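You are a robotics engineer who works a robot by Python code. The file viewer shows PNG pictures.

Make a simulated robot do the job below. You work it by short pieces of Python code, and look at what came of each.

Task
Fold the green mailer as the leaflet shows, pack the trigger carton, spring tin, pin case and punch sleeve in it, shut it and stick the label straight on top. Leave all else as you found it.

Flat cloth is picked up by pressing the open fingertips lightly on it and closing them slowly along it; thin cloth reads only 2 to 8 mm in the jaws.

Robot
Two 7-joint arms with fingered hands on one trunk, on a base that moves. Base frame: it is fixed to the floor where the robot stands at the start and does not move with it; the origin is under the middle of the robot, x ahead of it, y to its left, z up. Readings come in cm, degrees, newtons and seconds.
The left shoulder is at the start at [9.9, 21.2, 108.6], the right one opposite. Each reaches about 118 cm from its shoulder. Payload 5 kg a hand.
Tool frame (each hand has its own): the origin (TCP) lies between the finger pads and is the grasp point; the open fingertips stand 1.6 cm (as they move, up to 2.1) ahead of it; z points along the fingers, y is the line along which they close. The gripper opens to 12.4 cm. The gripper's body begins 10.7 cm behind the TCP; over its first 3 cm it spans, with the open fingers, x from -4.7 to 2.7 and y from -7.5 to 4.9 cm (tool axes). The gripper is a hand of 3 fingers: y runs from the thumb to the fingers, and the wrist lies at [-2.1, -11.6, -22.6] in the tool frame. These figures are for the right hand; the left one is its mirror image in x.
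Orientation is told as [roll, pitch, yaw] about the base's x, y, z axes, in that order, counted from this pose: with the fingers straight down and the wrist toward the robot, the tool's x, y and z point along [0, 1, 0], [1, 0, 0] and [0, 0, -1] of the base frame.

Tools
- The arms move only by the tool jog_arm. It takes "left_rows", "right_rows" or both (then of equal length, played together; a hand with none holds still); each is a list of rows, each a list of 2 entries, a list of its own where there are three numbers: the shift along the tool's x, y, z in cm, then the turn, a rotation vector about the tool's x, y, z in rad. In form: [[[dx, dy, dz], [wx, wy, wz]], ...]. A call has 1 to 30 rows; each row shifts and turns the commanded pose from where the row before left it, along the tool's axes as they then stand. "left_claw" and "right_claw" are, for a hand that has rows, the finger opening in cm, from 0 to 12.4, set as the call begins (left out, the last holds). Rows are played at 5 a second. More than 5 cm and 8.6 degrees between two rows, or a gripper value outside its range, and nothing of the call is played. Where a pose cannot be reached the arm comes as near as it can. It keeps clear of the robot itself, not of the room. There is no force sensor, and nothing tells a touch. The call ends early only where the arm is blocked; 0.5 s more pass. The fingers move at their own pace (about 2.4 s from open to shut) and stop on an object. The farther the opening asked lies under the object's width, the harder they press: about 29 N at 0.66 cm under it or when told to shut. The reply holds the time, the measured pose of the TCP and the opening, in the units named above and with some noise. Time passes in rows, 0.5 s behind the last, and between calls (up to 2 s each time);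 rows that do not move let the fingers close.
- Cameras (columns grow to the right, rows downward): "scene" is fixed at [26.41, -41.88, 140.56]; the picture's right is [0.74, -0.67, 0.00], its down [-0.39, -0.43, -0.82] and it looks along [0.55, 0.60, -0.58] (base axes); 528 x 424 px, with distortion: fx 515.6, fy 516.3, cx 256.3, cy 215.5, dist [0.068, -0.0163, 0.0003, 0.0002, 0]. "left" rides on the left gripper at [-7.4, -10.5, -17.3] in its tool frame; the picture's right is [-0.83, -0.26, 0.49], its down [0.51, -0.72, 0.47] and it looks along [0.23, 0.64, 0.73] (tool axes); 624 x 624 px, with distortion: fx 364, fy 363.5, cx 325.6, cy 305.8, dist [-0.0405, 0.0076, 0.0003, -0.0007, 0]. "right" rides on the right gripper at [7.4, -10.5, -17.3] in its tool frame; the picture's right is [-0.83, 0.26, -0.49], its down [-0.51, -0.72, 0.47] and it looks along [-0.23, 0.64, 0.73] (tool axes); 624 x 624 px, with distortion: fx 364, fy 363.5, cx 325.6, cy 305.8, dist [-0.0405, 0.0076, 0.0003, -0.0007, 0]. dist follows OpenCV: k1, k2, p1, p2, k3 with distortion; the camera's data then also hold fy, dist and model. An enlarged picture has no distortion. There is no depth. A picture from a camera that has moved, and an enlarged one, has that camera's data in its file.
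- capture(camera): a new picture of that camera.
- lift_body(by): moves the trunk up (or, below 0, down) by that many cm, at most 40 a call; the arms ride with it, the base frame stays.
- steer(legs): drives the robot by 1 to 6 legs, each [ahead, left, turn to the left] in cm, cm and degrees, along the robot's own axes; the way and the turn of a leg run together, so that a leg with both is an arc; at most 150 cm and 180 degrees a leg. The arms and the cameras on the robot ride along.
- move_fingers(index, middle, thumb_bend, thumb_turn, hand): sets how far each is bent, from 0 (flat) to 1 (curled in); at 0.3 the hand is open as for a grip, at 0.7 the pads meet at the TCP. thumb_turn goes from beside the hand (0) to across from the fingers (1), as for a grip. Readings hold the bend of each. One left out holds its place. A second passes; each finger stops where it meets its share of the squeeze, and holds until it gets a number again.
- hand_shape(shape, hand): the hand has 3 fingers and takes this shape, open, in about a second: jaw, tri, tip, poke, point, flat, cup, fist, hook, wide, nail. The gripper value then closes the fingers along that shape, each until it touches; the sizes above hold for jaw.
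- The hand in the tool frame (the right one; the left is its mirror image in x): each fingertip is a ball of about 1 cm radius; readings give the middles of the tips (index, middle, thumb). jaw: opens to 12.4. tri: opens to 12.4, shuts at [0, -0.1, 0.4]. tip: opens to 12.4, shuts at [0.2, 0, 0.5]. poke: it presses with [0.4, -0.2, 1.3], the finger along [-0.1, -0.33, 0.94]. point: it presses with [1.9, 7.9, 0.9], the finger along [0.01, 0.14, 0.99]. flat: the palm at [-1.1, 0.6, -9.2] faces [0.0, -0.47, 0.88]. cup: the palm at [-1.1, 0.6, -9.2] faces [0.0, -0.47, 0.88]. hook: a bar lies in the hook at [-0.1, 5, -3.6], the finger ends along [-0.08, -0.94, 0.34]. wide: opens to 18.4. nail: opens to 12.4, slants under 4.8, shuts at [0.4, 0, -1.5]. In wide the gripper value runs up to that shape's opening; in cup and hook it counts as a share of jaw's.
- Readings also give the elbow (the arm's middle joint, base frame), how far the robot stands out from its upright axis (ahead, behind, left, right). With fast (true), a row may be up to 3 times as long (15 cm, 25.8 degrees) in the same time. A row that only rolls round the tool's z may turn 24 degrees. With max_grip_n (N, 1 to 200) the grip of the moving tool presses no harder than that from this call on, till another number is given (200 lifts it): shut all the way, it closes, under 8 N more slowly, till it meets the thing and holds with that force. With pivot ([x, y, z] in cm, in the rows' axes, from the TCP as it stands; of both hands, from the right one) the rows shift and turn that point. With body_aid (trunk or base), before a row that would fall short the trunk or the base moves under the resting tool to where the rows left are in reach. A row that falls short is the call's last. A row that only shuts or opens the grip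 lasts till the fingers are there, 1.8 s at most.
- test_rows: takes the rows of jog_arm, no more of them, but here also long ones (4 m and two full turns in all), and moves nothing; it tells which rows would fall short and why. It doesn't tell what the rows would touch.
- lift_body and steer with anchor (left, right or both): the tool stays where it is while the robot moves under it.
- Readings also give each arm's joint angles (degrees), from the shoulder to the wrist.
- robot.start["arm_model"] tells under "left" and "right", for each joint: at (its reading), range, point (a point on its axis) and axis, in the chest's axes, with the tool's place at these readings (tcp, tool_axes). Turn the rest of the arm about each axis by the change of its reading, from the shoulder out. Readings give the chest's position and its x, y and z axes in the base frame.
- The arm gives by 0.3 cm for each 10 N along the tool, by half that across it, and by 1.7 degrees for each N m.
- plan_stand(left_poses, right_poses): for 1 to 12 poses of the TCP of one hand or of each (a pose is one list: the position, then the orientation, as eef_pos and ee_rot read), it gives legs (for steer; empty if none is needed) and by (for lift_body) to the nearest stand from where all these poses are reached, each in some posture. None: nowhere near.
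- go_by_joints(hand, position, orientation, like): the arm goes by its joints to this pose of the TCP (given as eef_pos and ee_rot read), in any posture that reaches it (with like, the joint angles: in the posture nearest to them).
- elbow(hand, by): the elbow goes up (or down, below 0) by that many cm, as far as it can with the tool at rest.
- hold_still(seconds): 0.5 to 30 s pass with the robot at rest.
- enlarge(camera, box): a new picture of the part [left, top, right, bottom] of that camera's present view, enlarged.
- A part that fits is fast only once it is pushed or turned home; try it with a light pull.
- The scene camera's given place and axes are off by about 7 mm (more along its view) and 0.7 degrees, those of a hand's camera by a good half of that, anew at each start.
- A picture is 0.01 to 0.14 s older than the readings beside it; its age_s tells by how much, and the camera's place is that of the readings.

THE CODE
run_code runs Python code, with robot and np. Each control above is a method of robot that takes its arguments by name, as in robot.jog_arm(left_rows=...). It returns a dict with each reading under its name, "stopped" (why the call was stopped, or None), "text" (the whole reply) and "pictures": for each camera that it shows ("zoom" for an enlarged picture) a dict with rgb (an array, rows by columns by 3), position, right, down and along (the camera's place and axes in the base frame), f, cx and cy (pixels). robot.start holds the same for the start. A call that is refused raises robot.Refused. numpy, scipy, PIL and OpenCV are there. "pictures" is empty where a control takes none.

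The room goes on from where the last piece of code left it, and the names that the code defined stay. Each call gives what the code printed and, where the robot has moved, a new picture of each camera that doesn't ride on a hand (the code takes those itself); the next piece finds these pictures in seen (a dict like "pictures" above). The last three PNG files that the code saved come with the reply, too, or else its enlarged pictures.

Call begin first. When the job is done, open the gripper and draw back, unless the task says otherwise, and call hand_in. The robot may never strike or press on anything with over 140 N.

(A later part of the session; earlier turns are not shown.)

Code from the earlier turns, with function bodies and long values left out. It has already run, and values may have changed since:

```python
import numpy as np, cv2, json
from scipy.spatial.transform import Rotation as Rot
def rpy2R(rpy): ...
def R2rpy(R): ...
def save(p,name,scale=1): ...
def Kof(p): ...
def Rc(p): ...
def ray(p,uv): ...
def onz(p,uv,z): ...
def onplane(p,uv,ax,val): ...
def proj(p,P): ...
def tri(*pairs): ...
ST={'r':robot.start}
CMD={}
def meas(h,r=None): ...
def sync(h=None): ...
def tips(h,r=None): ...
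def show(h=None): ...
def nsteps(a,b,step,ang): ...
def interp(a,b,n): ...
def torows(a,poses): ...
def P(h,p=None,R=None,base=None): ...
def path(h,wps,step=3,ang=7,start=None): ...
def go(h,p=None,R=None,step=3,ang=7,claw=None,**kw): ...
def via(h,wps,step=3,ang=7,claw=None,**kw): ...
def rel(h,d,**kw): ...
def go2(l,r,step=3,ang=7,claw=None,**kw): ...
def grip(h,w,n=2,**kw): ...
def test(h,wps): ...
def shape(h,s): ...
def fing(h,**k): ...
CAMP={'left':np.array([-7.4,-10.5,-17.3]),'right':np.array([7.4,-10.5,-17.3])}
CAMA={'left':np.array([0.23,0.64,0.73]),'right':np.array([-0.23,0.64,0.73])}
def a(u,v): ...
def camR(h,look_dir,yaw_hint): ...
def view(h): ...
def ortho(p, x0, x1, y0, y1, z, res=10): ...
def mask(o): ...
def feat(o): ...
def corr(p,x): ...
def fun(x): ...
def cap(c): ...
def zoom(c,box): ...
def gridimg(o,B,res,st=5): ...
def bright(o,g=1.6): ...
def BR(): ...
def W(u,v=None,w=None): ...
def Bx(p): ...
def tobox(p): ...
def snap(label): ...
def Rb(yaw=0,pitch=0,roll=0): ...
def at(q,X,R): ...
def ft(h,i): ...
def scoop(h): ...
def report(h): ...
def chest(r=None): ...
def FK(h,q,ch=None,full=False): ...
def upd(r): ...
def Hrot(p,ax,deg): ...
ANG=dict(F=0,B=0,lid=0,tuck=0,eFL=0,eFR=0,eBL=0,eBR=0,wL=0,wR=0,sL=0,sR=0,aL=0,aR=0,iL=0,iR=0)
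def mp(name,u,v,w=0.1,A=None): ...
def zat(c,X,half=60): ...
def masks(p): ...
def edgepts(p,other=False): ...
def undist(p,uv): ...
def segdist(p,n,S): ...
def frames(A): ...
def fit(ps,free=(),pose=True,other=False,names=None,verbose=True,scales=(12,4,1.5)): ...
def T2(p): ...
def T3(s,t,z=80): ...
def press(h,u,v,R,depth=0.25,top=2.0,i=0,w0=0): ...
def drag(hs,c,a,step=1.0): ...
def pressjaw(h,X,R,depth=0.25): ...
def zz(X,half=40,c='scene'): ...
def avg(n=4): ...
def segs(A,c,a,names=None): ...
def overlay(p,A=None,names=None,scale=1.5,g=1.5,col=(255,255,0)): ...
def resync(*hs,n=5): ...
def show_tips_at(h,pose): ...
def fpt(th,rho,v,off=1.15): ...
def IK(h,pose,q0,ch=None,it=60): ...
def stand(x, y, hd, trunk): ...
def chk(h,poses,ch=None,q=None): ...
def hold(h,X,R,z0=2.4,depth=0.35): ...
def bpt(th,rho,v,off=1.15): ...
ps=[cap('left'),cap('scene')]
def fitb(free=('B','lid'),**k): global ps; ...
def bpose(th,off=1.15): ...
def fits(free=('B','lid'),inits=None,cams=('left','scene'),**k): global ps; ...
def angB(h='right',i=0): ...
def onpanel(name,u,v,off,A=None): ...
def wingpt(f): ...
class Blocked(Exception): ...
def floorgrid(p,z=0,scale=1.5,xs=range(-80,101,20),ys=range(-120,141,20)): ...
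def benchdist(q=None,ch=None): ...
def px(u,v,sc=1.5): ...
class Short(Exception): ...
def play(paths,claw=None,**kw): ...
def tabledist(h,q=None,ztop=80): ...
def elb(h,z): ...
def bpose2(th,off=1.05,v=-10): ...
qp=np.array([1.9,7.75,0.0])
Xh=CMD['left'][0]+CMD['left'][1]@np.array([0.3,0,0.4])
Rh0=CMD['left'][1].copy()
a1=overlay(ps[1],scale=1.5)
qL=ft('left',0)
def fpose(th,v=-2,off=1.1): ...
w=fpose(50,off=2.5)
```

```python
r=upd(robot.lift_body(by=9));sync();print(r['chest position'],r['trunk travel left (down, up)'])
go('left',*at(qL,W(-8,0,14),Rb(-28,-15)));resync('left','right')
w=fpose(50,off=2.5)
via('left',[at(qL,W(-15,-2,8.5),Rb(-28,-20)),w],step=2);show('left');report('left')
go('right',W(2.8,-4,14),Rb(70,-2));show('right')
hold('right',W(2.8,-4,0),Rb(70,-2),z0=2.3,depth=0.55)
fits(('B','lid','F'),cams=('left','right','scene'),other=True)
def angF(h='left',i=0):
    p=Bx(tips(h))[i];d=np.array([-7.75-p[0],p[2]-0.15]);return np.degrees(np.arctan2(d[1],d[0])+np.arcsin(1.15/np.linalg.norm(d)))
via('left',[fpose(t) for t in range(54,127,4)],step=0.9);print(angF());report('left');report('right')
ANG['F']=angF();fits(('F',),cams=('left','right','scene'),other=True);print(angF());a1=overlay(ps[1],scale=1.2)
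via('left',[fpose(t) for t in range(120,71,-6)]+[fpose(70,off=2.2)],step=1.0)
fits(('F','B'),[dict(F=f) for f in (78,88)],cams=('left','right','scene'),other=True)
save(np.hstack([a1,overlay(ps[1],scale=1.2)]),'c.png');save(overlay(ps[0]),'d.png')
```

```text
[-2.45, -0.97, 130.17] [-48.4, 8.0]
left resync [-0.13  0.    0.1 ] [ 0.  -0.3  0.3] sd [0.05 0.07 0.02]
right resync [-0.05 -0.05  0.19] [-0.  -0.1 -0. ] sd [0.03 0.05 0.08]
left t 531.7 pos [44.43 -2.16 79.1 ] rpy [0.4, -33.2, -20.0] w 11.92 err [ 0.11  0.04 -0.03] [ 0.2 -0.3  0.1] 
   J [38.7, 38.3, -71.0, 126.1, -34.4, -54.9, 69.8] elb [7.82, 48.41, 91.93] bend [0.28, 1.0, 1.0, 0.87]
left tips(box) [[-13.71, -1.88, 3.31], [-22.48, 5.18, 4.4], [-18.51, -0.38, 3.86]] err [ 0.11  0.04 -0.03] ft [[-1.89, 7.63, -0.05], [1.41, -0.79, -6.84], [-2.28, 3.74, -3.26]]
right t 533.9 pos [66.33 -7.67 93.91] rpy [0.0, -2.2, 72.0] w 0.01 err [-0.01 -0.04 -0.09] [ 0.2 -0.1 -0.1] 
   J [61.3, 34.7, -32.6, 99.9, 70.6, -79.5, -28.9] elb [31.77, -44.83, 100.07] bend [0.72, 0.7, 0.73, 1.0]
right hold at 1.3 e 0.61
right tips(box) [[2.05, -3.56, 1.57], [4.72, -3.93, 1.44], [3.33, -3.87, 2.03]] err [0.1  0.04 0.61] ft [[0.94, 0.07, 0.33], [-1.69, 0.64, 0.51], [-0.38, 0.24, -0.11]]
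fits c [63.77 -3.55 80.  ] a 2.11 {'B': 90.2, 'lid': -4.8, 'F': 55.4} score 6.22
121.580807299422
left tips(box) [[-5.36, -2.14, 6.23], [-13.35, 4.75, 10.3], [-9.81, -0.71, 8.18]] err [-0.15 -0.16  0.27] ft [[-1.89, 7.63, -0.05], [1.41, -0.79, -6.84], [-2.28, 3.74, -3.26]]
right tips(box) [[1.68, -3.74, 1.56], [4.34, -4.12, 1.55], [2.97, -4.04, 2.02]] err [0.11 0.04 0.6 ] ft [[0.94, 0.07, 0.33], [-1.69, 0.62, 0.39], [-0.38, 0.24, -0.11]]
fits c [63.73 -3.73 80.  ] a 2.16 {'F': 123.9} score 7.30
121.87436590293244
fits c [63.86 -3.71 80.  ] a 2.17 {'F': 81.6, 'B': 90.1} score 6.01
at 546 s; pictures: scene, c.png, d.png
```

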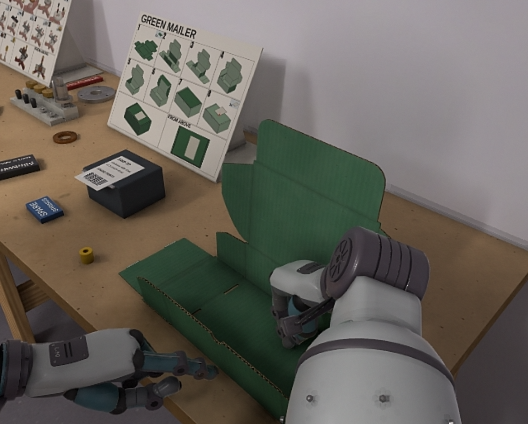

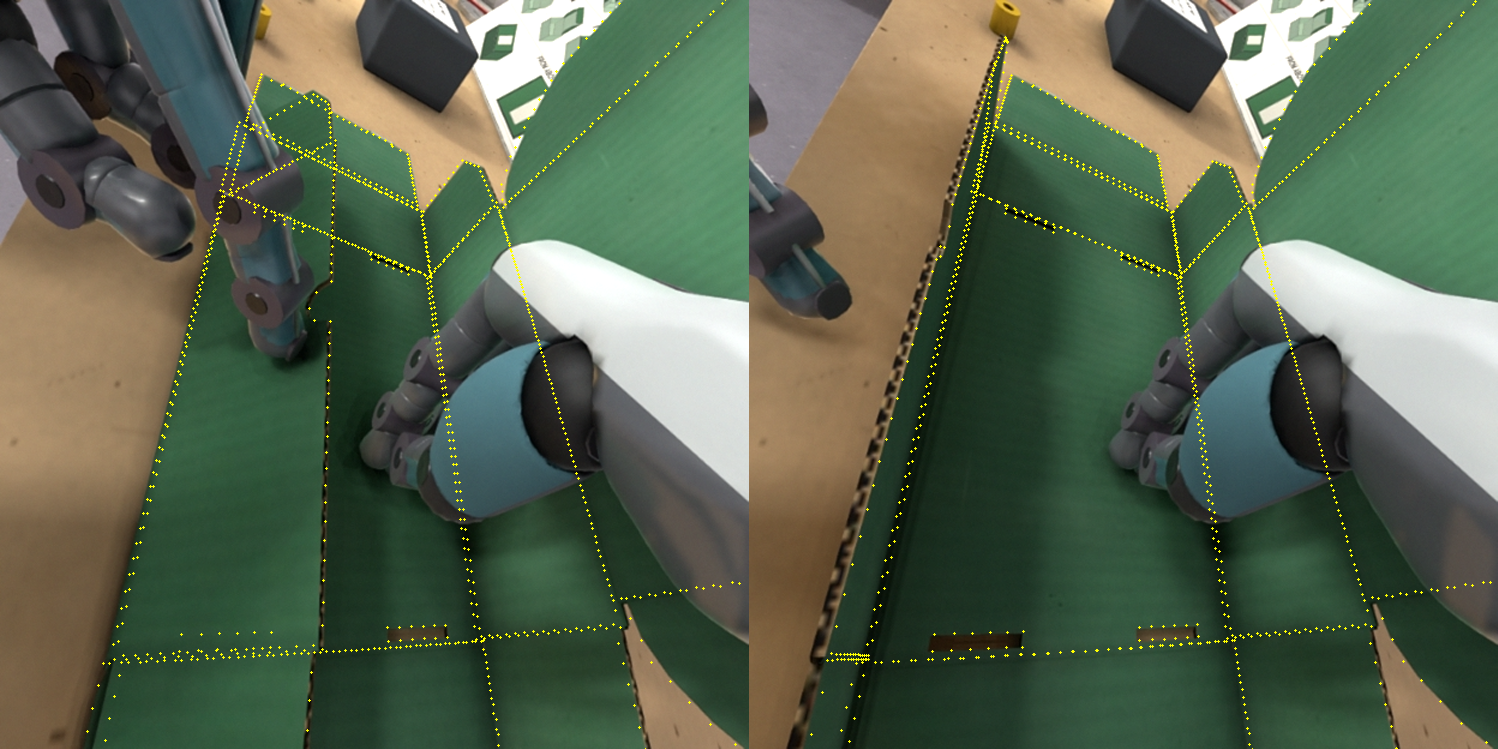

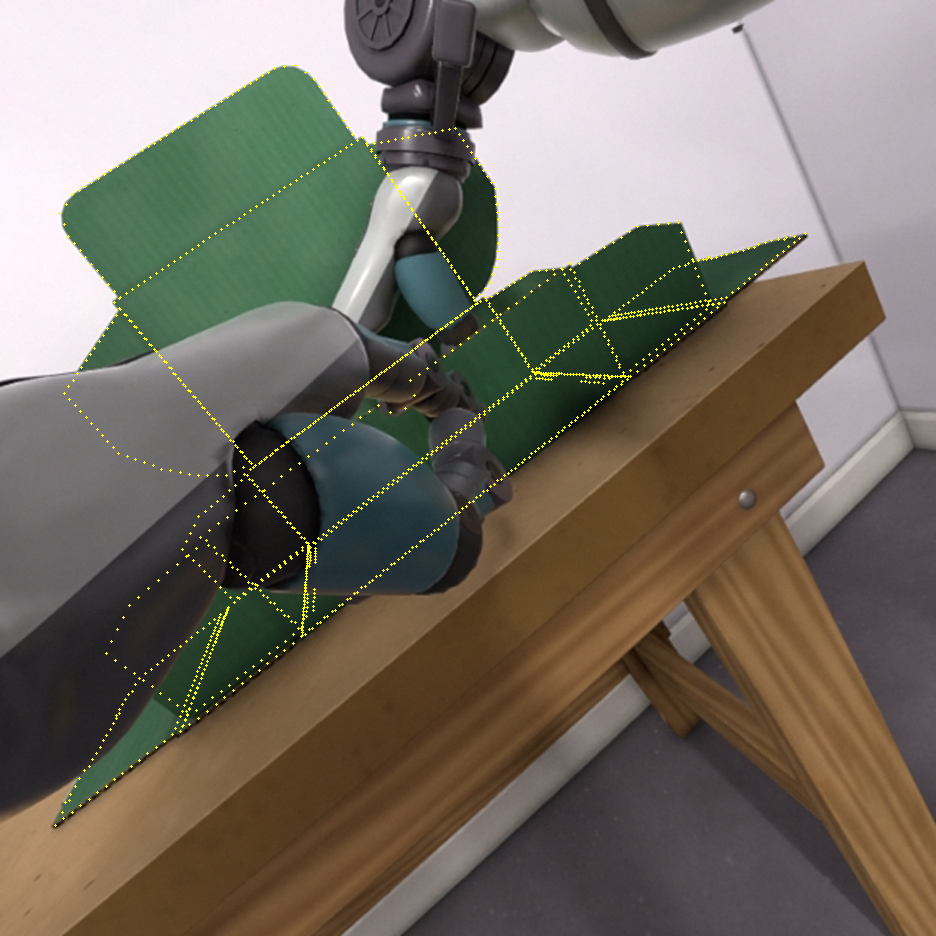

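```python
via('left',[fpose(t) for t in range(78,131,4)]+[fpose(131.5)],step=0.9);print(angF());report('left')
via('left',[fpose(t) for t in range(124,75,-6)]+[fpose(74,off=2.2)],step=1.0)
fits(('F','B','lid'),[dict(F=f) for f in (84,90)],cams=('left','right','scene'),other=True)
save(overlay(ps[1]),'c.png')
z=zat('right',W(3,15,5),90);save(overlay(z,scale=1.3),'d.png')
```

```text
129.2032772365325
left tips(box) [[-4.77, -2.03, 5.62], [-12.65, 4.75, 10.15], [-9.13, -0.67, 7.87]] err [-0.09 -0.09  0.16] ft [[-1.9, 7.54, 0.1], [1.41, -0.79, -6.84], [-2.28, 3.74, -3.26]]
fits c [63.69 -3.72 80.  ] a 2.13 {'F': 90.0, 'B': 88.1, 'lid': -2.0} score 6.03
at 552 s; pictures: scene, c.png, d.png
```

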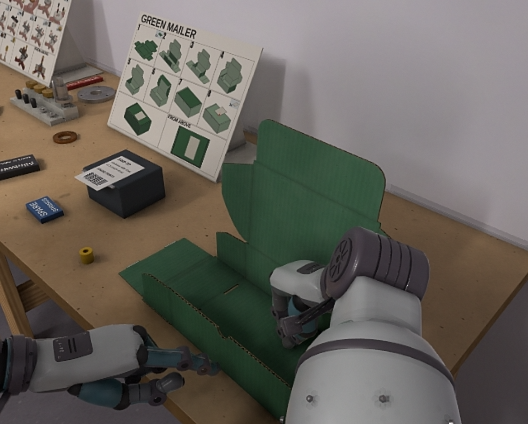

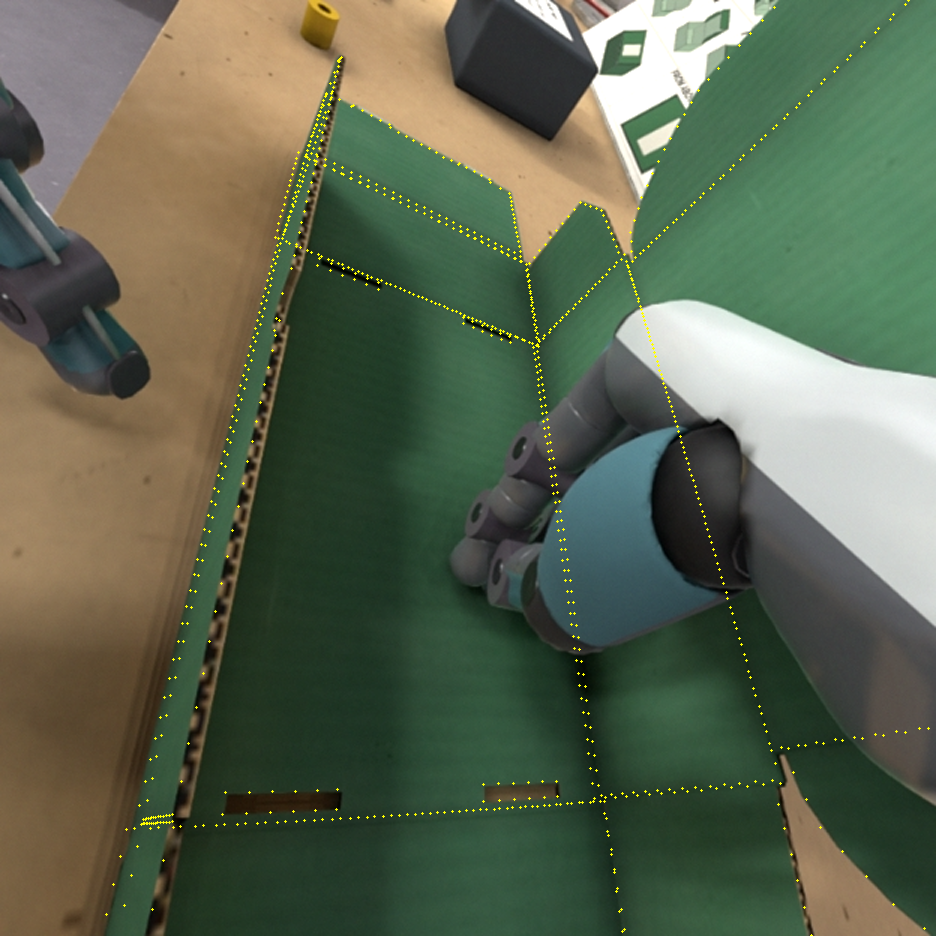

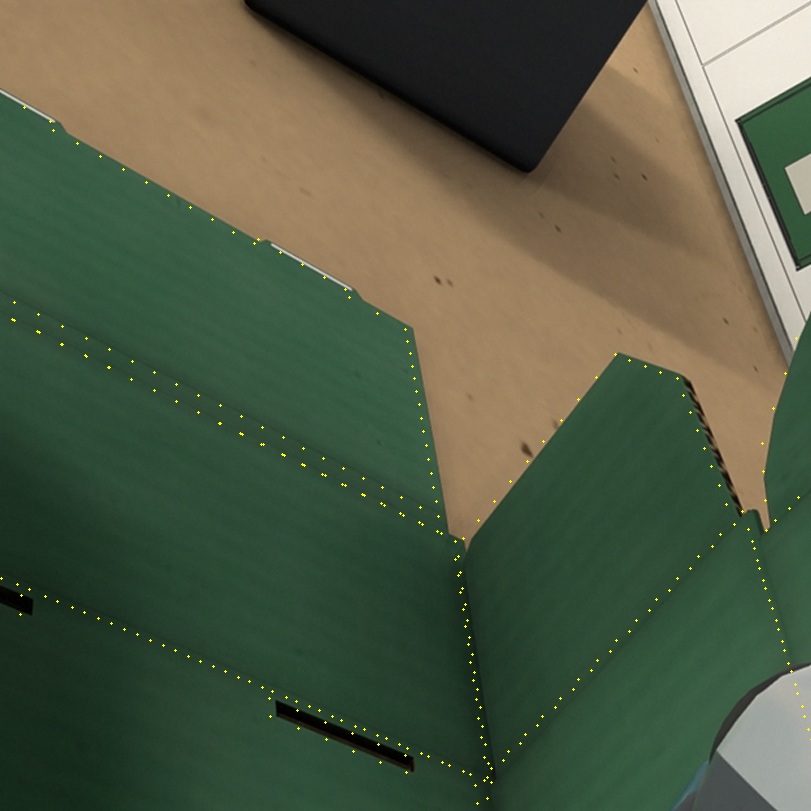

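```python
QI={'left':np.array([-1.9,7.7,0.0]),'right':np.array([1.9,7.7,0.0])}
def earpt(sg,e,phi,rho=5.4,w=3.6,off=1.12):
    f=np.radians(phi);return W(e*(7.75-rho*np.sin(f)+off*np.cos(f)),sg*(11.8+rho*np.cos(f)+off*np.sin(f)),w)
def earpose(h,e,phi,off=1.12,w=3.6):
    sg=1 if h=='left' else -1
    yw=np.interp(phi,[0,135],[40,82]) if e<0 else np.interp(phi,[0,45,135],[92,88,70])
    rho=5.4 if e<0 else np.interp(phi,[0,50],[5.9,5.4])
    return at(QI[h],earpt(sg,e,phi,rho,w,off),Rb(-sg*yw,-14))
def earang(h,e):
    sg=1 if h=='left' else -1
    p=Bx(tips(h))[0];d=np.array([sg*p[1]-11.8,7.75-e*p[0]]);return np.degrees(np.arctan2(d[1],d[0])+np.arcsin(1.15/np.linalg.norm(d)))
ANG['F']=91
via('left',[at(QI['left'],W(-12,8,5),Rb(-28,-22)),earpose('left',-1,0,2.5)],step=2);show('left');print(tabledist('left'))
chk('left',[earpose('left',-1,f) for f in (0,70,135)]+[earpose('left',1,f) for f in (0,70,135)])
via('left',[earpose('left',-1,f) for f in range(0,91,6)],step=0.9);report('left');print(earang('left',-1),tabledist('left'))
ANG['eFL']=90;a1=overlay(cap('right'),scale=1.2)
via('left',[earpose('left',-1,f) for f in range(95,136,5)],step=0.9);report('left');print(earang('left',-1));show('left')
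ANG['eFL']=135;a2=overlay(cap('right'),scale=1.2)
via('left',[earpose('left',-1,f) for f in range(128,75,-8)]+[earpose('left',-1,76,2.5)],step=1.0)
ANG['eFL']=92;a3=overlay(cap('right'),scale=1.2)
save(np.hstack([a1,a2]),'c.png');save(np.hstack([a3,overlay(cap('left'),scale=1.2)]),'d.png')
```

```text
left t 555.4 pos [48.23 19.14 81.72] rpy [0.2, -14.2, -37.9] w 11.91 err [ 0.16 -0.04 -0.02] [ 0.  -0.3  0. ] 
   J [69.0, 66.7, -81.8, 124.3, 26.7, -27.8, 39.4] elb [10.0, 64.14, 114.62] bend [0.28, 1.0, 1.0, 0.87]
22.70938240369621
   left [ 71.  66. -82. 123.  29. -28.  38.] e 0.0 elb [ 11.  64. 115.] wrist [ 38.  31. 101.]
   left [ 101.   55. -112.  104.  113.  -14.  -44.] e 0.0 elb [ 23.  60. 123.] wrist [ 51.  34. 101.]
   left [ 91.  46. -95.  92. 125. -37. -69.] e 0.0 elb [ 28.  55. 117.] wrist [ 60.  29. 101.]
   left [ 91.  33. -87.  53. 135. -67. -94.] e 0.0 elb [ 35.  47. 114.] wrist [ 76.  38. 101.]
   left [ 90.  44. -90.  78. 131. -48. -79.] e 0.0 elb [ 29.  54. 115.] wrist [ 66.  36. 101.]
   left [ 94.  45. -99.  90. 121. -28. -57.] e 0.0 elb [ 29.  54. 118.] wrist [ 61.  29. 101.]
left tips(box) [[-2.1, 12.79, 3.66], [-2.91, 23.23, 8.25], [-4.36, 16.98, 5.86]] err [ 0.11 -0.09  0.06] ft [[-1.75, 7.79, 0.03], [1.41, -0.79, -6.84], [-2.28, 3.74, -3.26]]
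91.64400977327907 20.818130660841405
left tips(box) [[-2.98, 8.67, 3.54], [-1.17, 19.03, 8.12], [-4.05, 13.29, 5.73]] err [ 0.12 -0.   -0.07] ft [[-1.9, 7.79, 0.02], [1.41, -0.79, -6.84], [-2.28, 3.74, -3.26]]
134.90221199749766
left t 561.5 pos [60.9  12.62 81.67] rpy [0.4, -14.1, -79.7] w 0.02 err [ 0.12 -0.   -0.07] [-0.  -0.4  0.3] 
   J [88.8, 46.5, -92.0, 91.5, 121.9, -37.9, -67.4] elb [26.89, 55.39, 115.43] bend [0.28, 1.0, 1.0, 0.87]
at 564 s; pictures: scene, c.png, d.png
```

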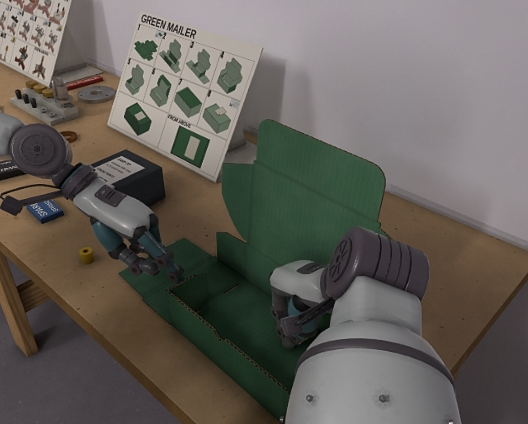

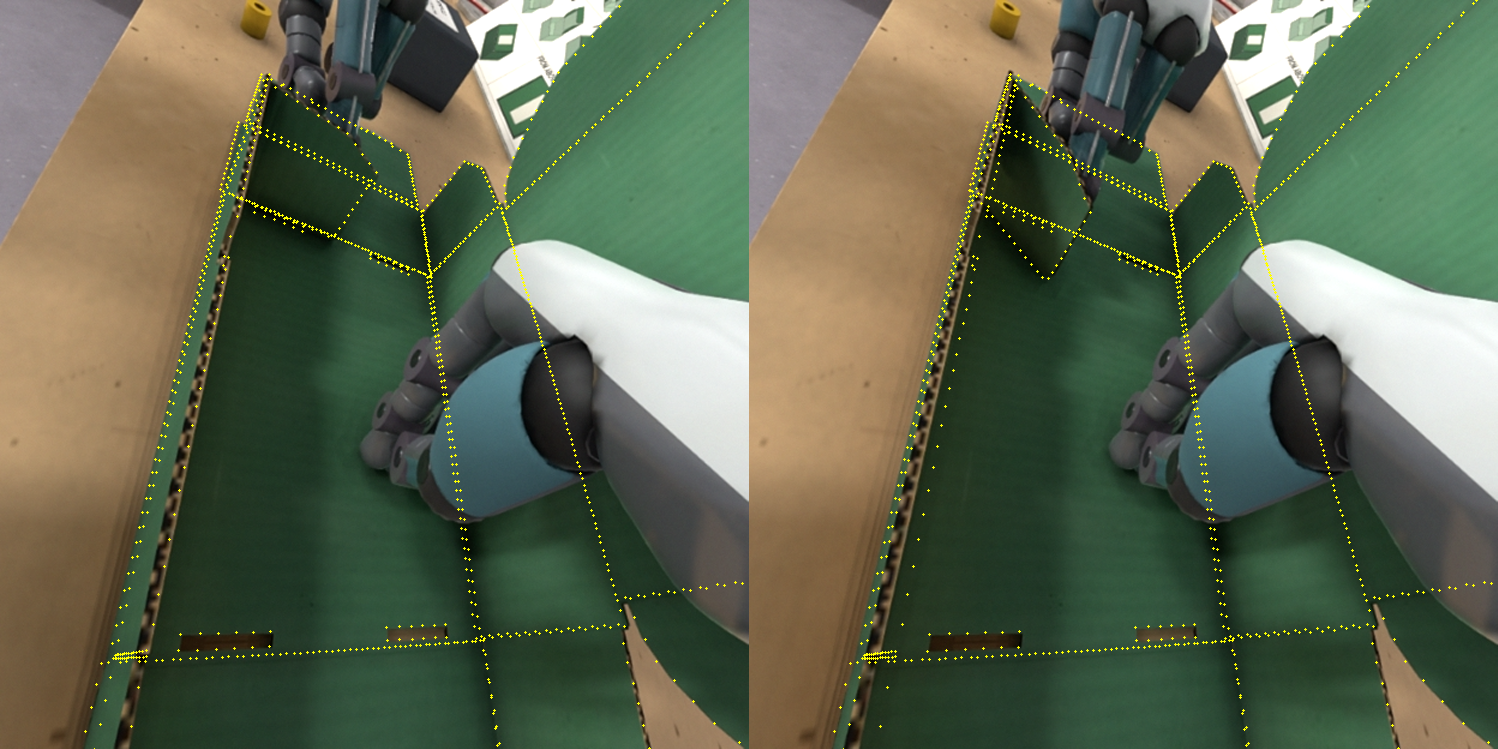

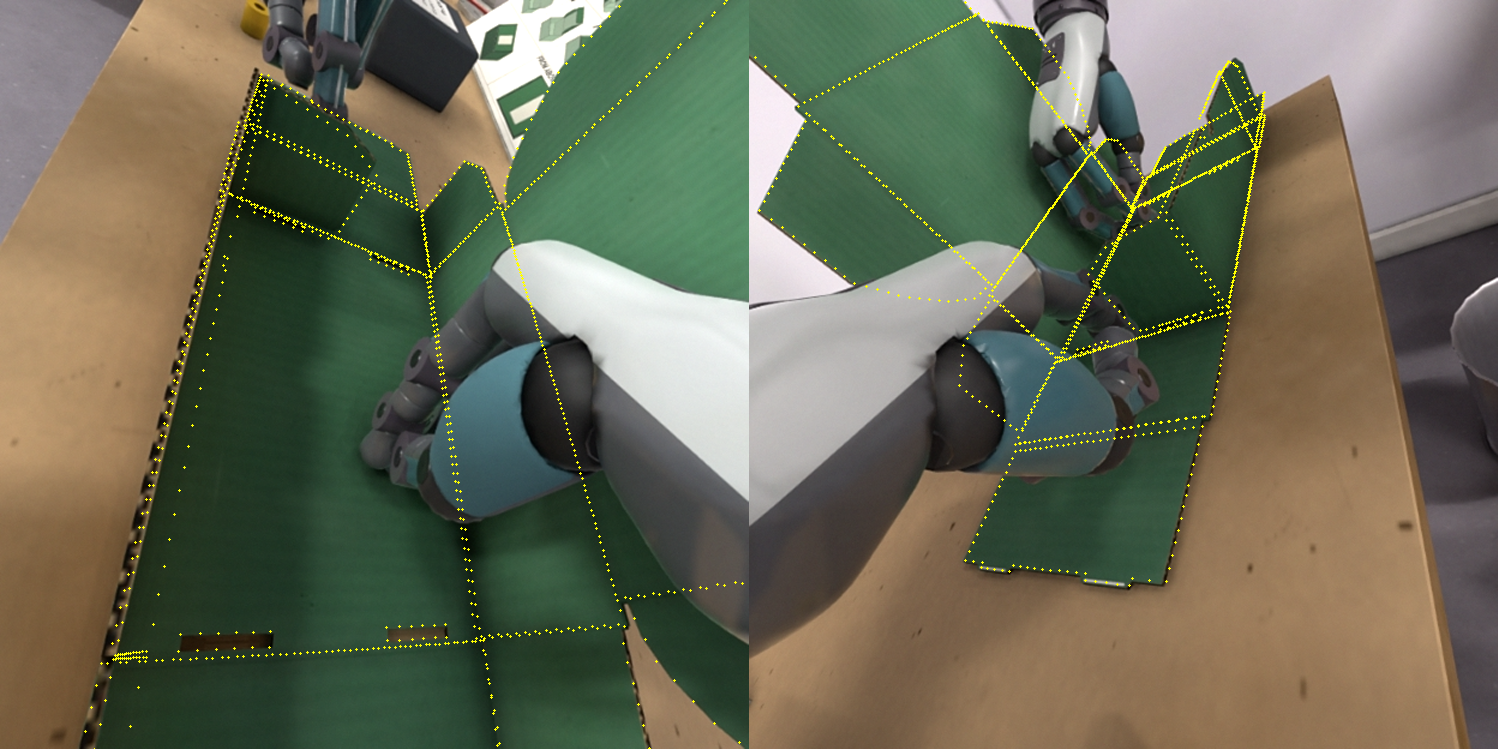

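```python
RB0=earpose('left',1,0,2.4)
via('left',[at(QI['left'],W(-1,19,6),Rb(-75,-14)),at(QI['left'],W(4,22.5,5),Rb(-88,-14)),at(QI['left'],W(10.2,22.5,4),Rb(-92,-14)),RB0],step=1.5);show('left');report('left')
a1=overlay(cap('scene'),scale=1.5)
via('left',[earpose('left',1,f) for f in range(0,91,6)],step=0.9);report('left');print(earang('left',1),tabledist('left'))
via('left',[earpose('left',1,f) for f in range(95,136,5)],step=0.9);report('left');print(earang('left',1));show('left')
ANG['eBL']=135;a2=overlay(cap('right'),scale=1.2)
via('left',[earpose('left',1,f) for f in range(128,75,-8)]+[earpose('left',1,76,2.5)],step=1.0)
ANG['eBL']=92;ANG['F']=86;a3=overlay(cap('right'),scale=1.2)
save(np.hstack([a2,a3]),'c.png');save(a1,'d.png')
def lookat(h,C,X,yaw):
    d=np.array(X,float)-np.array(C,float);d/=np.linalg.norm(d);R=Rb(yaw,25)
    Rd,_=Rot.align_vectors([d],[R@CAMA[h]/np.linalg.norm(CAMA[h])]);R=Rd.as_matrix()@R
    return at(CAMP[h],C,R)
w=lookat('left',W(-6,13,36),W(-4,5,0),-70);print(Bx(w[0]),R2rpy(w[1]));chk('left',[w])
```

```text
left t 567.9 pos [75.23 21.95 81.85] rpy [0.4, -13.9, -89.9] w 0.02 err [0.18 0.13 0.11] [ 0.1 -0.4  0.1] 
   J [89.9, 30.8, -83.9, 49.1, 132.6, -68.9, -94.5] elb [35.18, 45.26, 113.85] bend [0.28, 1.0, 1.0, 0.87]
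left tips(box) [[10.32, 17.72, 3.69], [13.94, 27.58, 8.31], [10.09, 22.45, 5.9]] err [0.18 0.13 0.11] ft [[-1.9, 7.79, 0.02], [1.41, -0.79, -6.84], [-2.28, 3.74, -3.26]]
left tips(box) [[2.33, 12.89, 3.7], [3.63, 23.31, 8.32], [1.04, 17.45, 5.91]] err [-0.07  0.07  0.12] ft [[-1.9, 7.79, 0.02], [1.41, -0.79, -6.84], [-2.28, 3.74, -3.26]]
90.5869008479539 21.063844493145808
left tips(box) [[3.29, 8.62, 3.63], [2.97, 19.13, 8.21], [1.31, 12.93, 5.83]] err [ 0.11 -0.06  0.02] ft [[-1.9, 7.79, 0.02], [1.41, -0.79, -6.84], [-2.28, 3.74, -3.26]]
137.57239205947977
left t 573.8 pos [65.55 12.74 81.76] rpy [0.0, -14.0, -67.8] w 11.9 err [ 0.11 -0.06  0.02] [0.  0.  0.1] 
   J [92.1, 45.0, -96.1, 89.6, 118.3, -28.8, -55.5] elb [28.47, 54.61, 116.59] bend [0.28, 1.0, 1.0, 0.87]
[-3.6  12.53 14.59] [-16.17  27.05 -78.36]
   left [ 117.   27. -111.   87.  113.  -68.  -22.] e 0.0 elb [ 40.  43. 132.] wrist [ 68.  11. 119.]
at 576 s; pictures: scene, c.png, d.png
```

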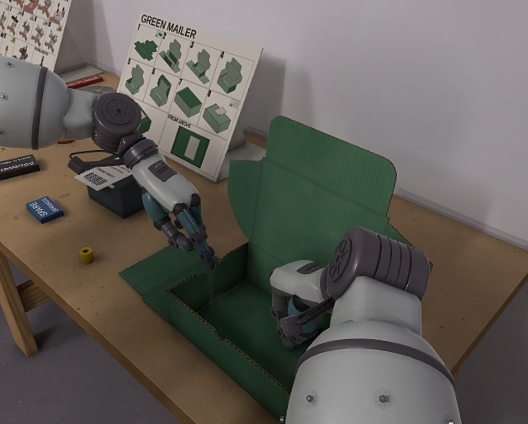

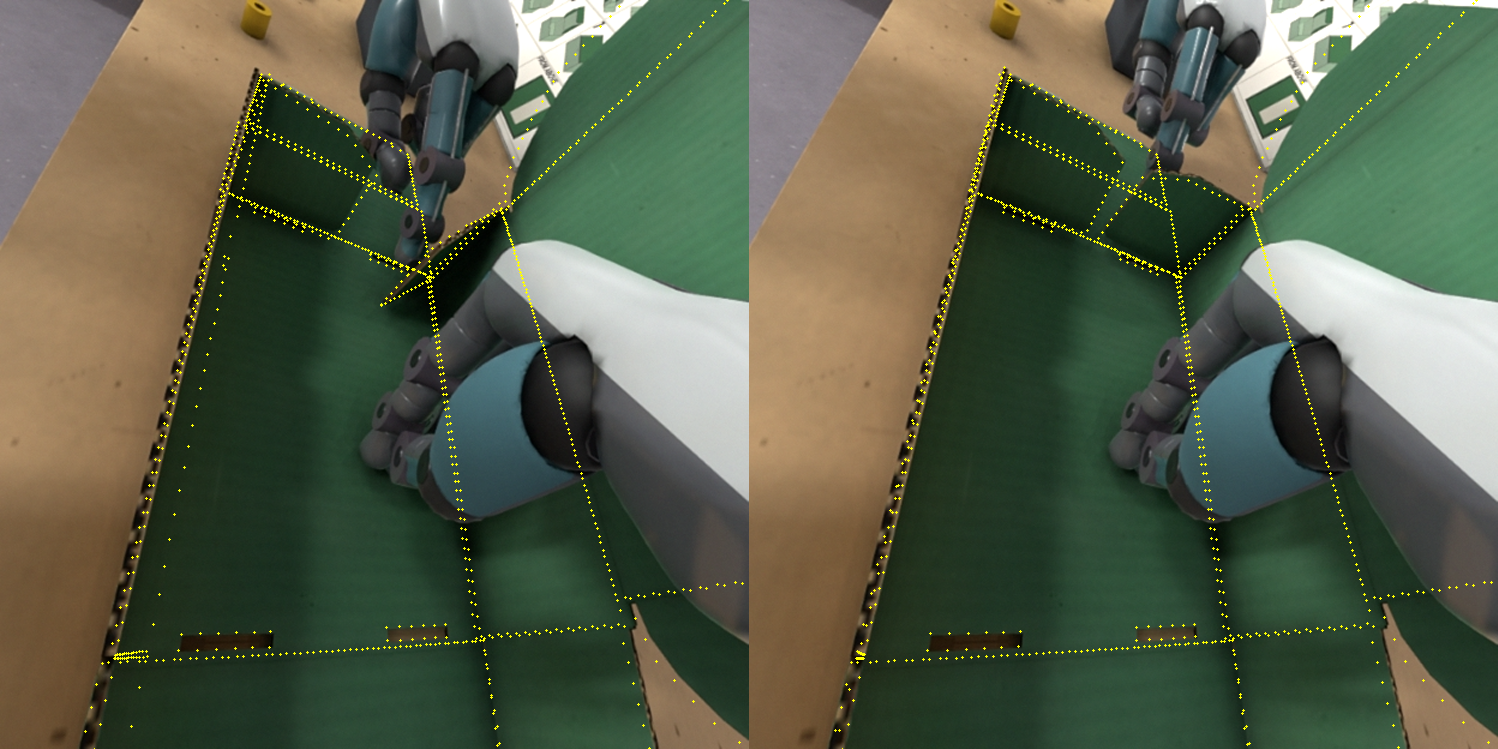

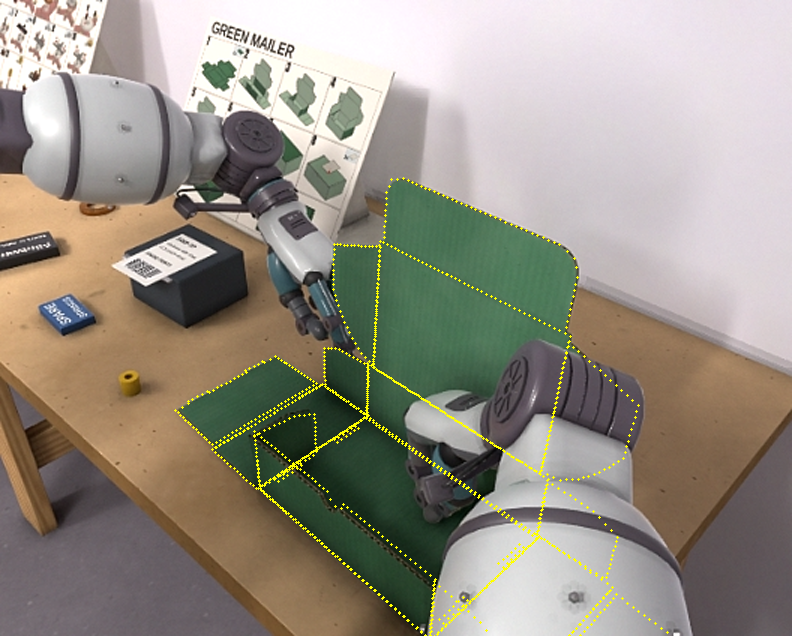

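```python
rel('right',[0,0,13]);go('right',W(-2,-26,18),Rb(65,-10));shape('right','point')
rel('left',[0,0,8]);shape('left','fist')
w=lookat('left',W(-6,13,36),W(-4,5,0),-70);go('left',*w);show()
def tops(p,B_=(-12,12,-22,22),res=24,ws=(0.3,7.7)):
    q=tobox(p);return [gridimg(bright(ortho(q,*B_,w_,res),2.2),B_,res,2) for w_ in ws]
fits(('F','B','lid'),cams=('left','right','scene'),other=True)
p=ps[0];save(overlay(p,g=2),'c.png');save(np.vstack(tops(p)),'d.png')
```

```text
left t 585.8 pos [59.84  8.57 94.65] rpy [-15.7, 27.1, -78.0] w 0.0 err [ 0.22 -0.1   0.06] [ 0.1 -0.4  0.1] 
   J [115.9, 27.2, -109.0, 87.2, 111.7, -69.2, -21.5] elb [39.86, 43.3, 131.22] bend [1.0, 1.0, 0.84, 0.83]
right t 585.8 pos [ 62.5  -29.78  98.04] rpy [0.0, -9.8, 67.0] w 11.89 err [-0.15 -0.01  0.04] [-0.2  0.1 -0.1] 
   J [44.7, 54.2, -11.5, 103.8, 90.8, -75.0, -41.2] elb [18.98, -58.85, 104.56] bend [0.28, 1.0, 1.0, 0.87]
fits c [63.69 -3.71 80.  ] a 1.73 {'F': 87.3, 'B': 83.5, 'lid': -1.8} score 4.27
at 586 s; pictures: scene, c.png, d.png
```

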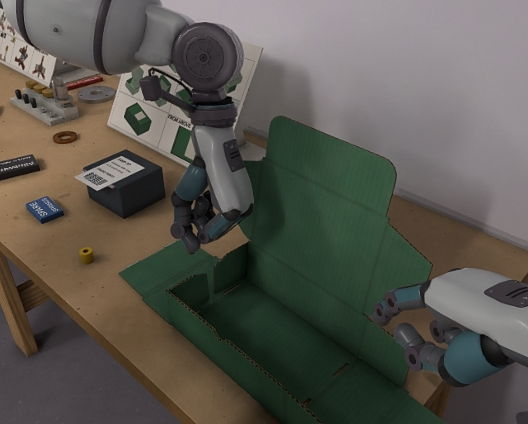

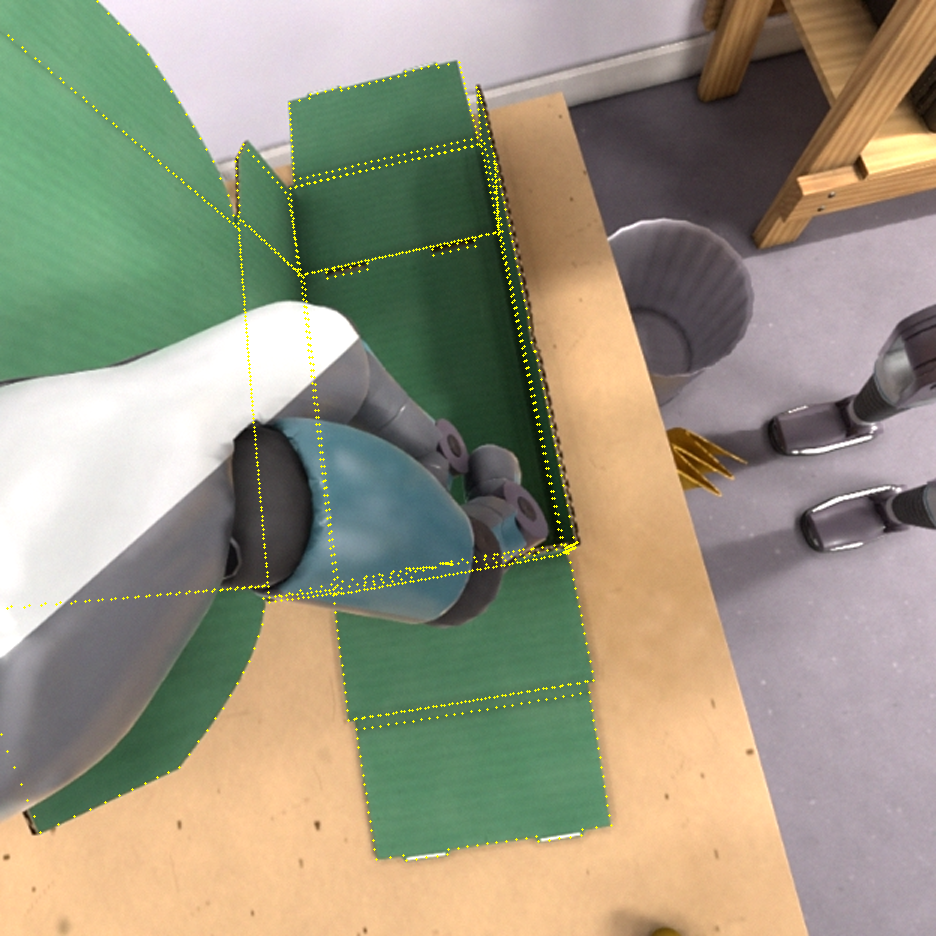

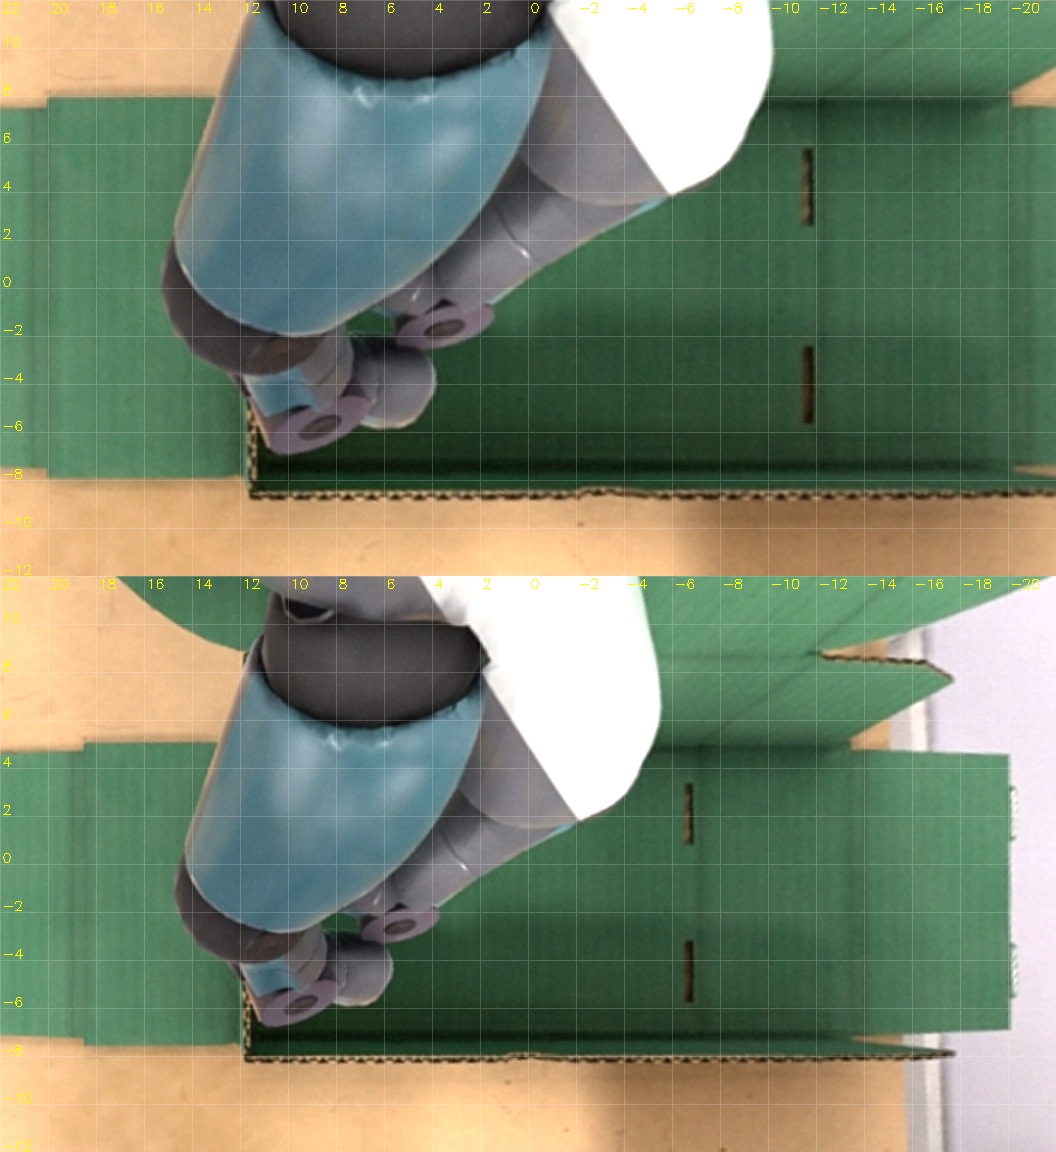

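```python
ANG.update(F=87.8,B=83.3,lid=-1.5)
go('left',W(0,3,16),Rb(-65,-2));shape('left','jaw');grip('left',0,4)
hold('left',W(0,1.5,0),Rb(-65,-2),z0=2.3,depth=0.55);show('left')
def earpose(h,e,phi,off=1.12,w=None):
    sg=1 if h=='left' else -1
    if w is None: w=np.interp(phi,[0,60,135],[3.6,3.6,2.7])
    yw=np.interp(phi,[0,135],[48,82]) if e<0 else np.interp(phi,[0,45,135],[90,88,70])
    rho=5.4 if e<0 else np.interp(phi,[0,50],[5.9,5.4])
    lean=(90-ANG['F' if e<0 else 'B'])*np.pi/180*w
    return at(QI[h],earpt(sg,e,phi,rho,w,off)+BR()[:,0]*e*lean,Rb(-sg*yw,-14))
ws=[at(QI['right'],W(-6,-23,14),Rb(60,-12)),at(QI['right'],W(-11,-19,9),Rb(52,-14)),earpose('right',-1,0,2.5)]
q=ST['r']['right_joint angles']
for w in ws:
    q,e=IK('right',w,q);print(q.round(0),benchdist(q))
```

```text
left hold at 1.1 e 0.71
left tips(box) [[-0.41, 0.73, 1.3], [1.42, 1.94, 1.5], [-0.11, 2.12, 1.61]] err [ 0.02 -0.01  0.71] ft [[-0.71, 0.48, 0.53], [1.46, 0.17, 0.32], [0.15, -0.63, 0.17]]
left t 598.7 pos [63.67 -2.22 81.81] rpy [0.1, -2.4, -63.1] w 0.0 err [ 0.02 -0.01  0.71] [-0.3 -0.3  0.2] 
   J [104.2, 28.5, -111.1, 93.4, 81.3, -26.6, -0.4] elb [38.66, 43.96, 122.35] bend [0.71, 0.72, 0.72, 1.0]
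[ 23.  60.   0. 109.  94. -64. -45.] 17.51766984261545
[  7.  58.   5. 120.  84. -51. -35.] 14.68783865404948
[  7.  54.  -0. 118.  75. -46. -31.] 11.635824146579736
at 599 s; pictures: scene
```

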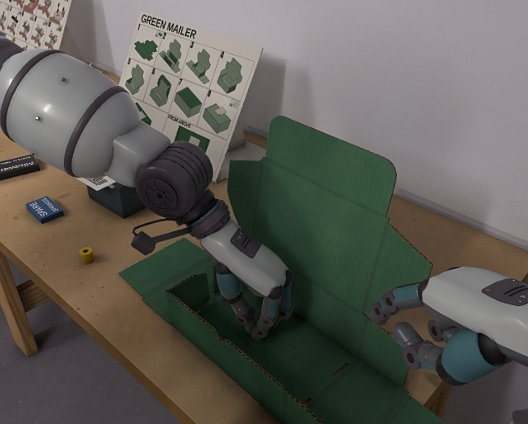

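```python
elb('right',124);print(benchdist())
for w in ws:
    go('right',*w,step=2);print(benchdist(),ST['r']['right_elbow'])
via('right',[earpose('right',-1,f) for f in range(0,91,6)],step=0.9);print(earang('right',-1),benchdist())
via('right',[earpose('right',-1,f) for f in range(95,136,5)],step=0.9);report('right');print(earang('right',-1));show('right')
ANG['eFR']=135;a2=overlay(cap('left'),scale=1.2)
via('right',[earpose('right',-1,f,w=2.7,off=o) for f,o in [(130,1.4),(122,1.5),(114,1.5),(106,1.5),(98,1.5),(90,1.6),(82,1.8),(76,2.5)]],step=1.0)
ANG['eFR']=92;a3=overlay(cap('left'),scale=1.2)
save(np.hstack([a2,a3]),'c.png')
chk('right',[earpose('right',1,f) for f in (0,70,135)])
```

```text
right elbow [20.07, -65.51, 123.42] [85.4, 74.8, -72.1, 103.8, 114.7, -47.6, -48.2]
37.96259980996674
37.65421922692014 [12.77, -68.35, 125.11]
35.711196199283805 [10.5, -68.7, 125.73]
33.49224635191728 [12.91, -67.7, 122.72]
89.17860905665374 33.71290559152175
right tips(box) [[-3.17, -8.86, 2.71], [-1.42, -19.32, 7.33], [-4.2, -13.49, 4.83]] err [ 0.03 -0.15  0.  ] ft [[1.85, 7.77, -0.01], [-1.35, -0.94, -6.91], [2.22, 3.69, -3.2]]
134.86225979081468
right t 612.2 pos [ 61.82 -20.36  80.84] rpy [-0.2, -13.9, 83.8] w 0.01 err [ 0.03 -0.15  0.  ] [-0.1 -0.2  0. ] 
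   J [74.0, 60.1, -74.2, 91.5, 122.3, -46.3, -74.9] elb [26.6, -59.74, 113.68] bend [0.28, 1.0, 1.0, 0.87]
   right [ 82.  45. -70.  53. 127. -74. -95.] e 0.0 elb [ 36. -50. 112.] wrist [ 78. -45. 101.]
   right [ 76.  55. -70.  76. 126. -58. -83.] e 0.0 elb [ 29. -57. 113.] wrist [ 69. -43. 101.]
   right [ 75.  58. -74.  89. 118. -39. -64.] e 0.0 elb [ 28. -59. 113.] wrist [ 64. -37. 100.]
at 615 s; pictures: scene, c.png
```

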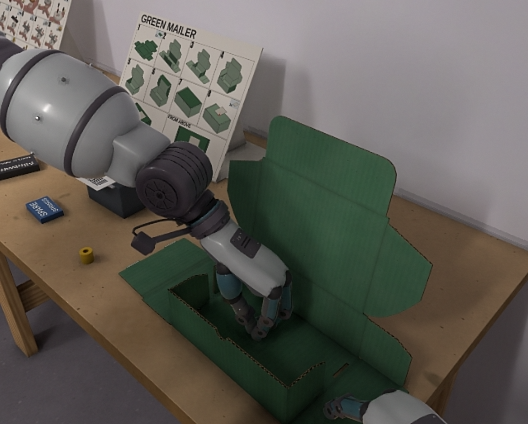

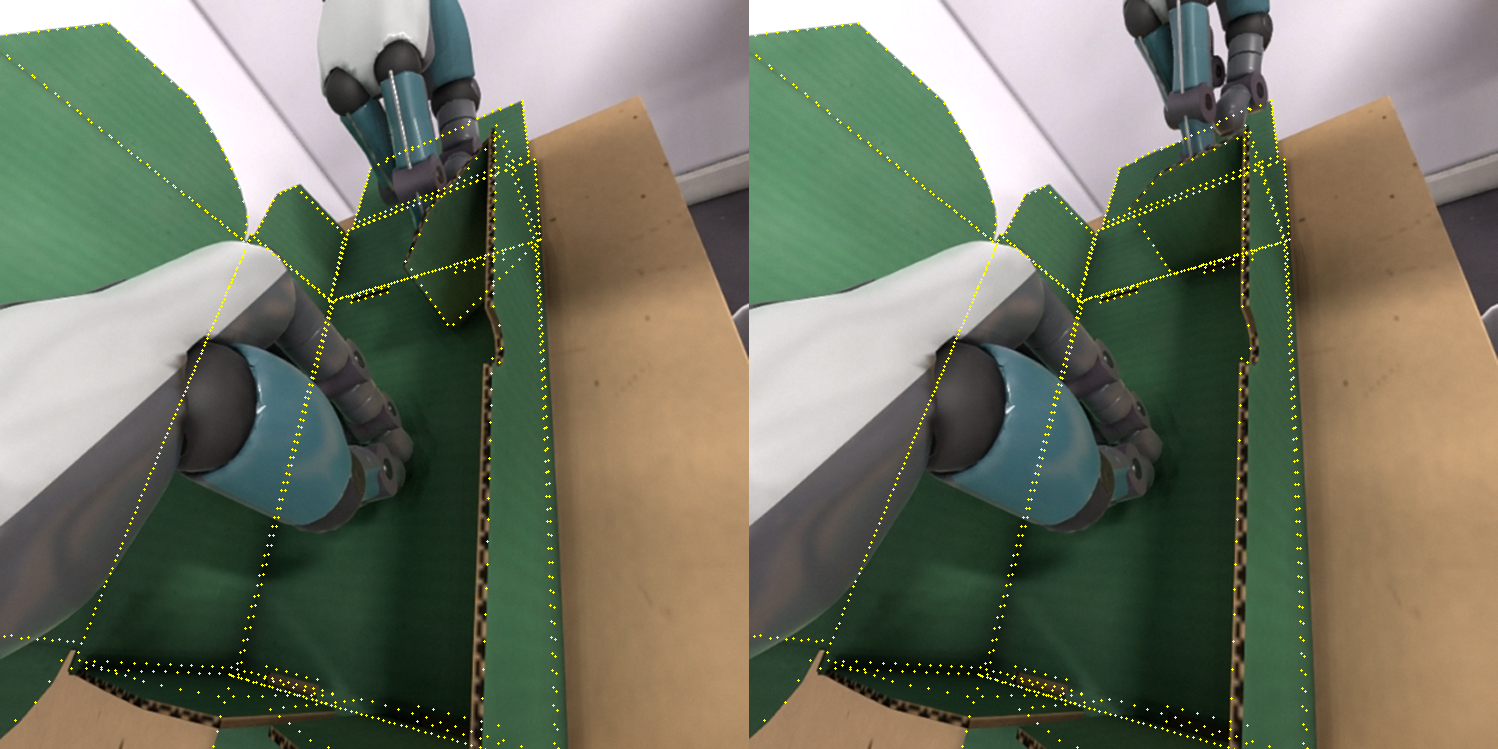

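```python
via('right',[at(QI['right'],W(-1,-19,5),Rb(75,-14)),at(QI['right'],W(4,-22.5,5),Rb(86,-14)),at(QI['right'],W(10.6,-22.5,4),Rb(90,-14)),earpose('right',1,0,2.4)],step=1.5);show('right')
via('right',[earpose('right',1,f) for f in range(0,91,6)],step=0.9);print(earang('right',1),benchdist())
via('right',[earpose('right',1,f) for f in list(range(95,141,5))],step=0.9);report('right');print(earang('right',1))
via('right',[earpose('right',1,f,w=2.7,off=o) for f,o in [(134,1.4),(124,1.5),(114,1.5),(106,1.5),(98,1.5),(90,1.6),(82,1.8),(76,2.5)]],step=1.0)
ANG['eBR']=92
def lookpx(h,C,X,yaw,uv=None,pitch=15):
    # put target X at a picture spot that the fingers do not hide
    uv=uv or ((480,190) if h=='left' else (160,190))
    rt,dn,al=[np.array(v) for v in ([-0.83,-0.26,0.49],[0.51,-0.72,0.47],[0.23,0.64,0.73])]
    if h=='right': rt,dn,al=[np.array(v) for v in ([-0.83,0.26,-0.49],[-0.51,-0.72,0.47],[-0.23,0.64,0.73])]
    c=al+rt*(uv[0]-325.6)/364+dn*(uv[1]-305.8)/364;c/=np.linalg.norm(c)
    d=np.array(X,float)-np.array(C,float);d/=np.linalg.norm(d);R=Rb(yaw,pitch)
    Rd,_=Rot.align_vectors([d],[R@c]);return at(CAMP[h],C,Rd.as_matrix()@R)
for h,sg in (('left',1),('right',-1)):
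    w=lookpx(h,W(-16,sg*12,30),W(0,sg*10,3),-sg*45,(500,300) if sg>0 else (140,300));print(Bx(w[0]),R2rpy(w[1]),Bx(w[0]+w[1]@QI[h]));chk(h,[w])
```

```text
right t 618.5 pos [ 76.86 -28.55  81.75] rpy [0.0, -14.0, 91.7] w 0.01 err [-0.06 -0.06  0.01] [-0.  0. -0.] 
   J [82.6, 42.8, -70.1, 49.1, 127.2, -75.2, -96.2] elb [36.94, -48.75, 112.55] bend [0.28, 1.0, 1.0, 0.87]
91.43591828336089 34.33506541816957
right tips(box) [[3.37, -8.55, 2.77], [3.03, -19.18, 7.4], [1.5, -12.88, 4.96]] err [-0.31 -0.2   0.1 ] ft [[1.92, 7.71, 0.09], [-1.35, -0.94, -6.91], [2.22, 3.69, -3.2]]
138.7400362992705
[ 0.27 18.19 17.3 ] [ 25.12   0.97 -31.22] [ 5.78 12.57 16.36]
   left [ 118.   41. -111.  117.   41.  -64.   49.] e 0.0 elb [ 33.  52. 132.] wrist [ 50.  14. 119.]
[  0.54 -18.34  17.73] [-26.15   0.04  34.42] [  6.09 -12.75  16.88]
   right [103.  63. -93. 122.  38. -65.  35.] e 0.0 elb [ 29. -60. 125.] wrist [ 51. -22. 119.]
at 628 s; pictures: scene
```

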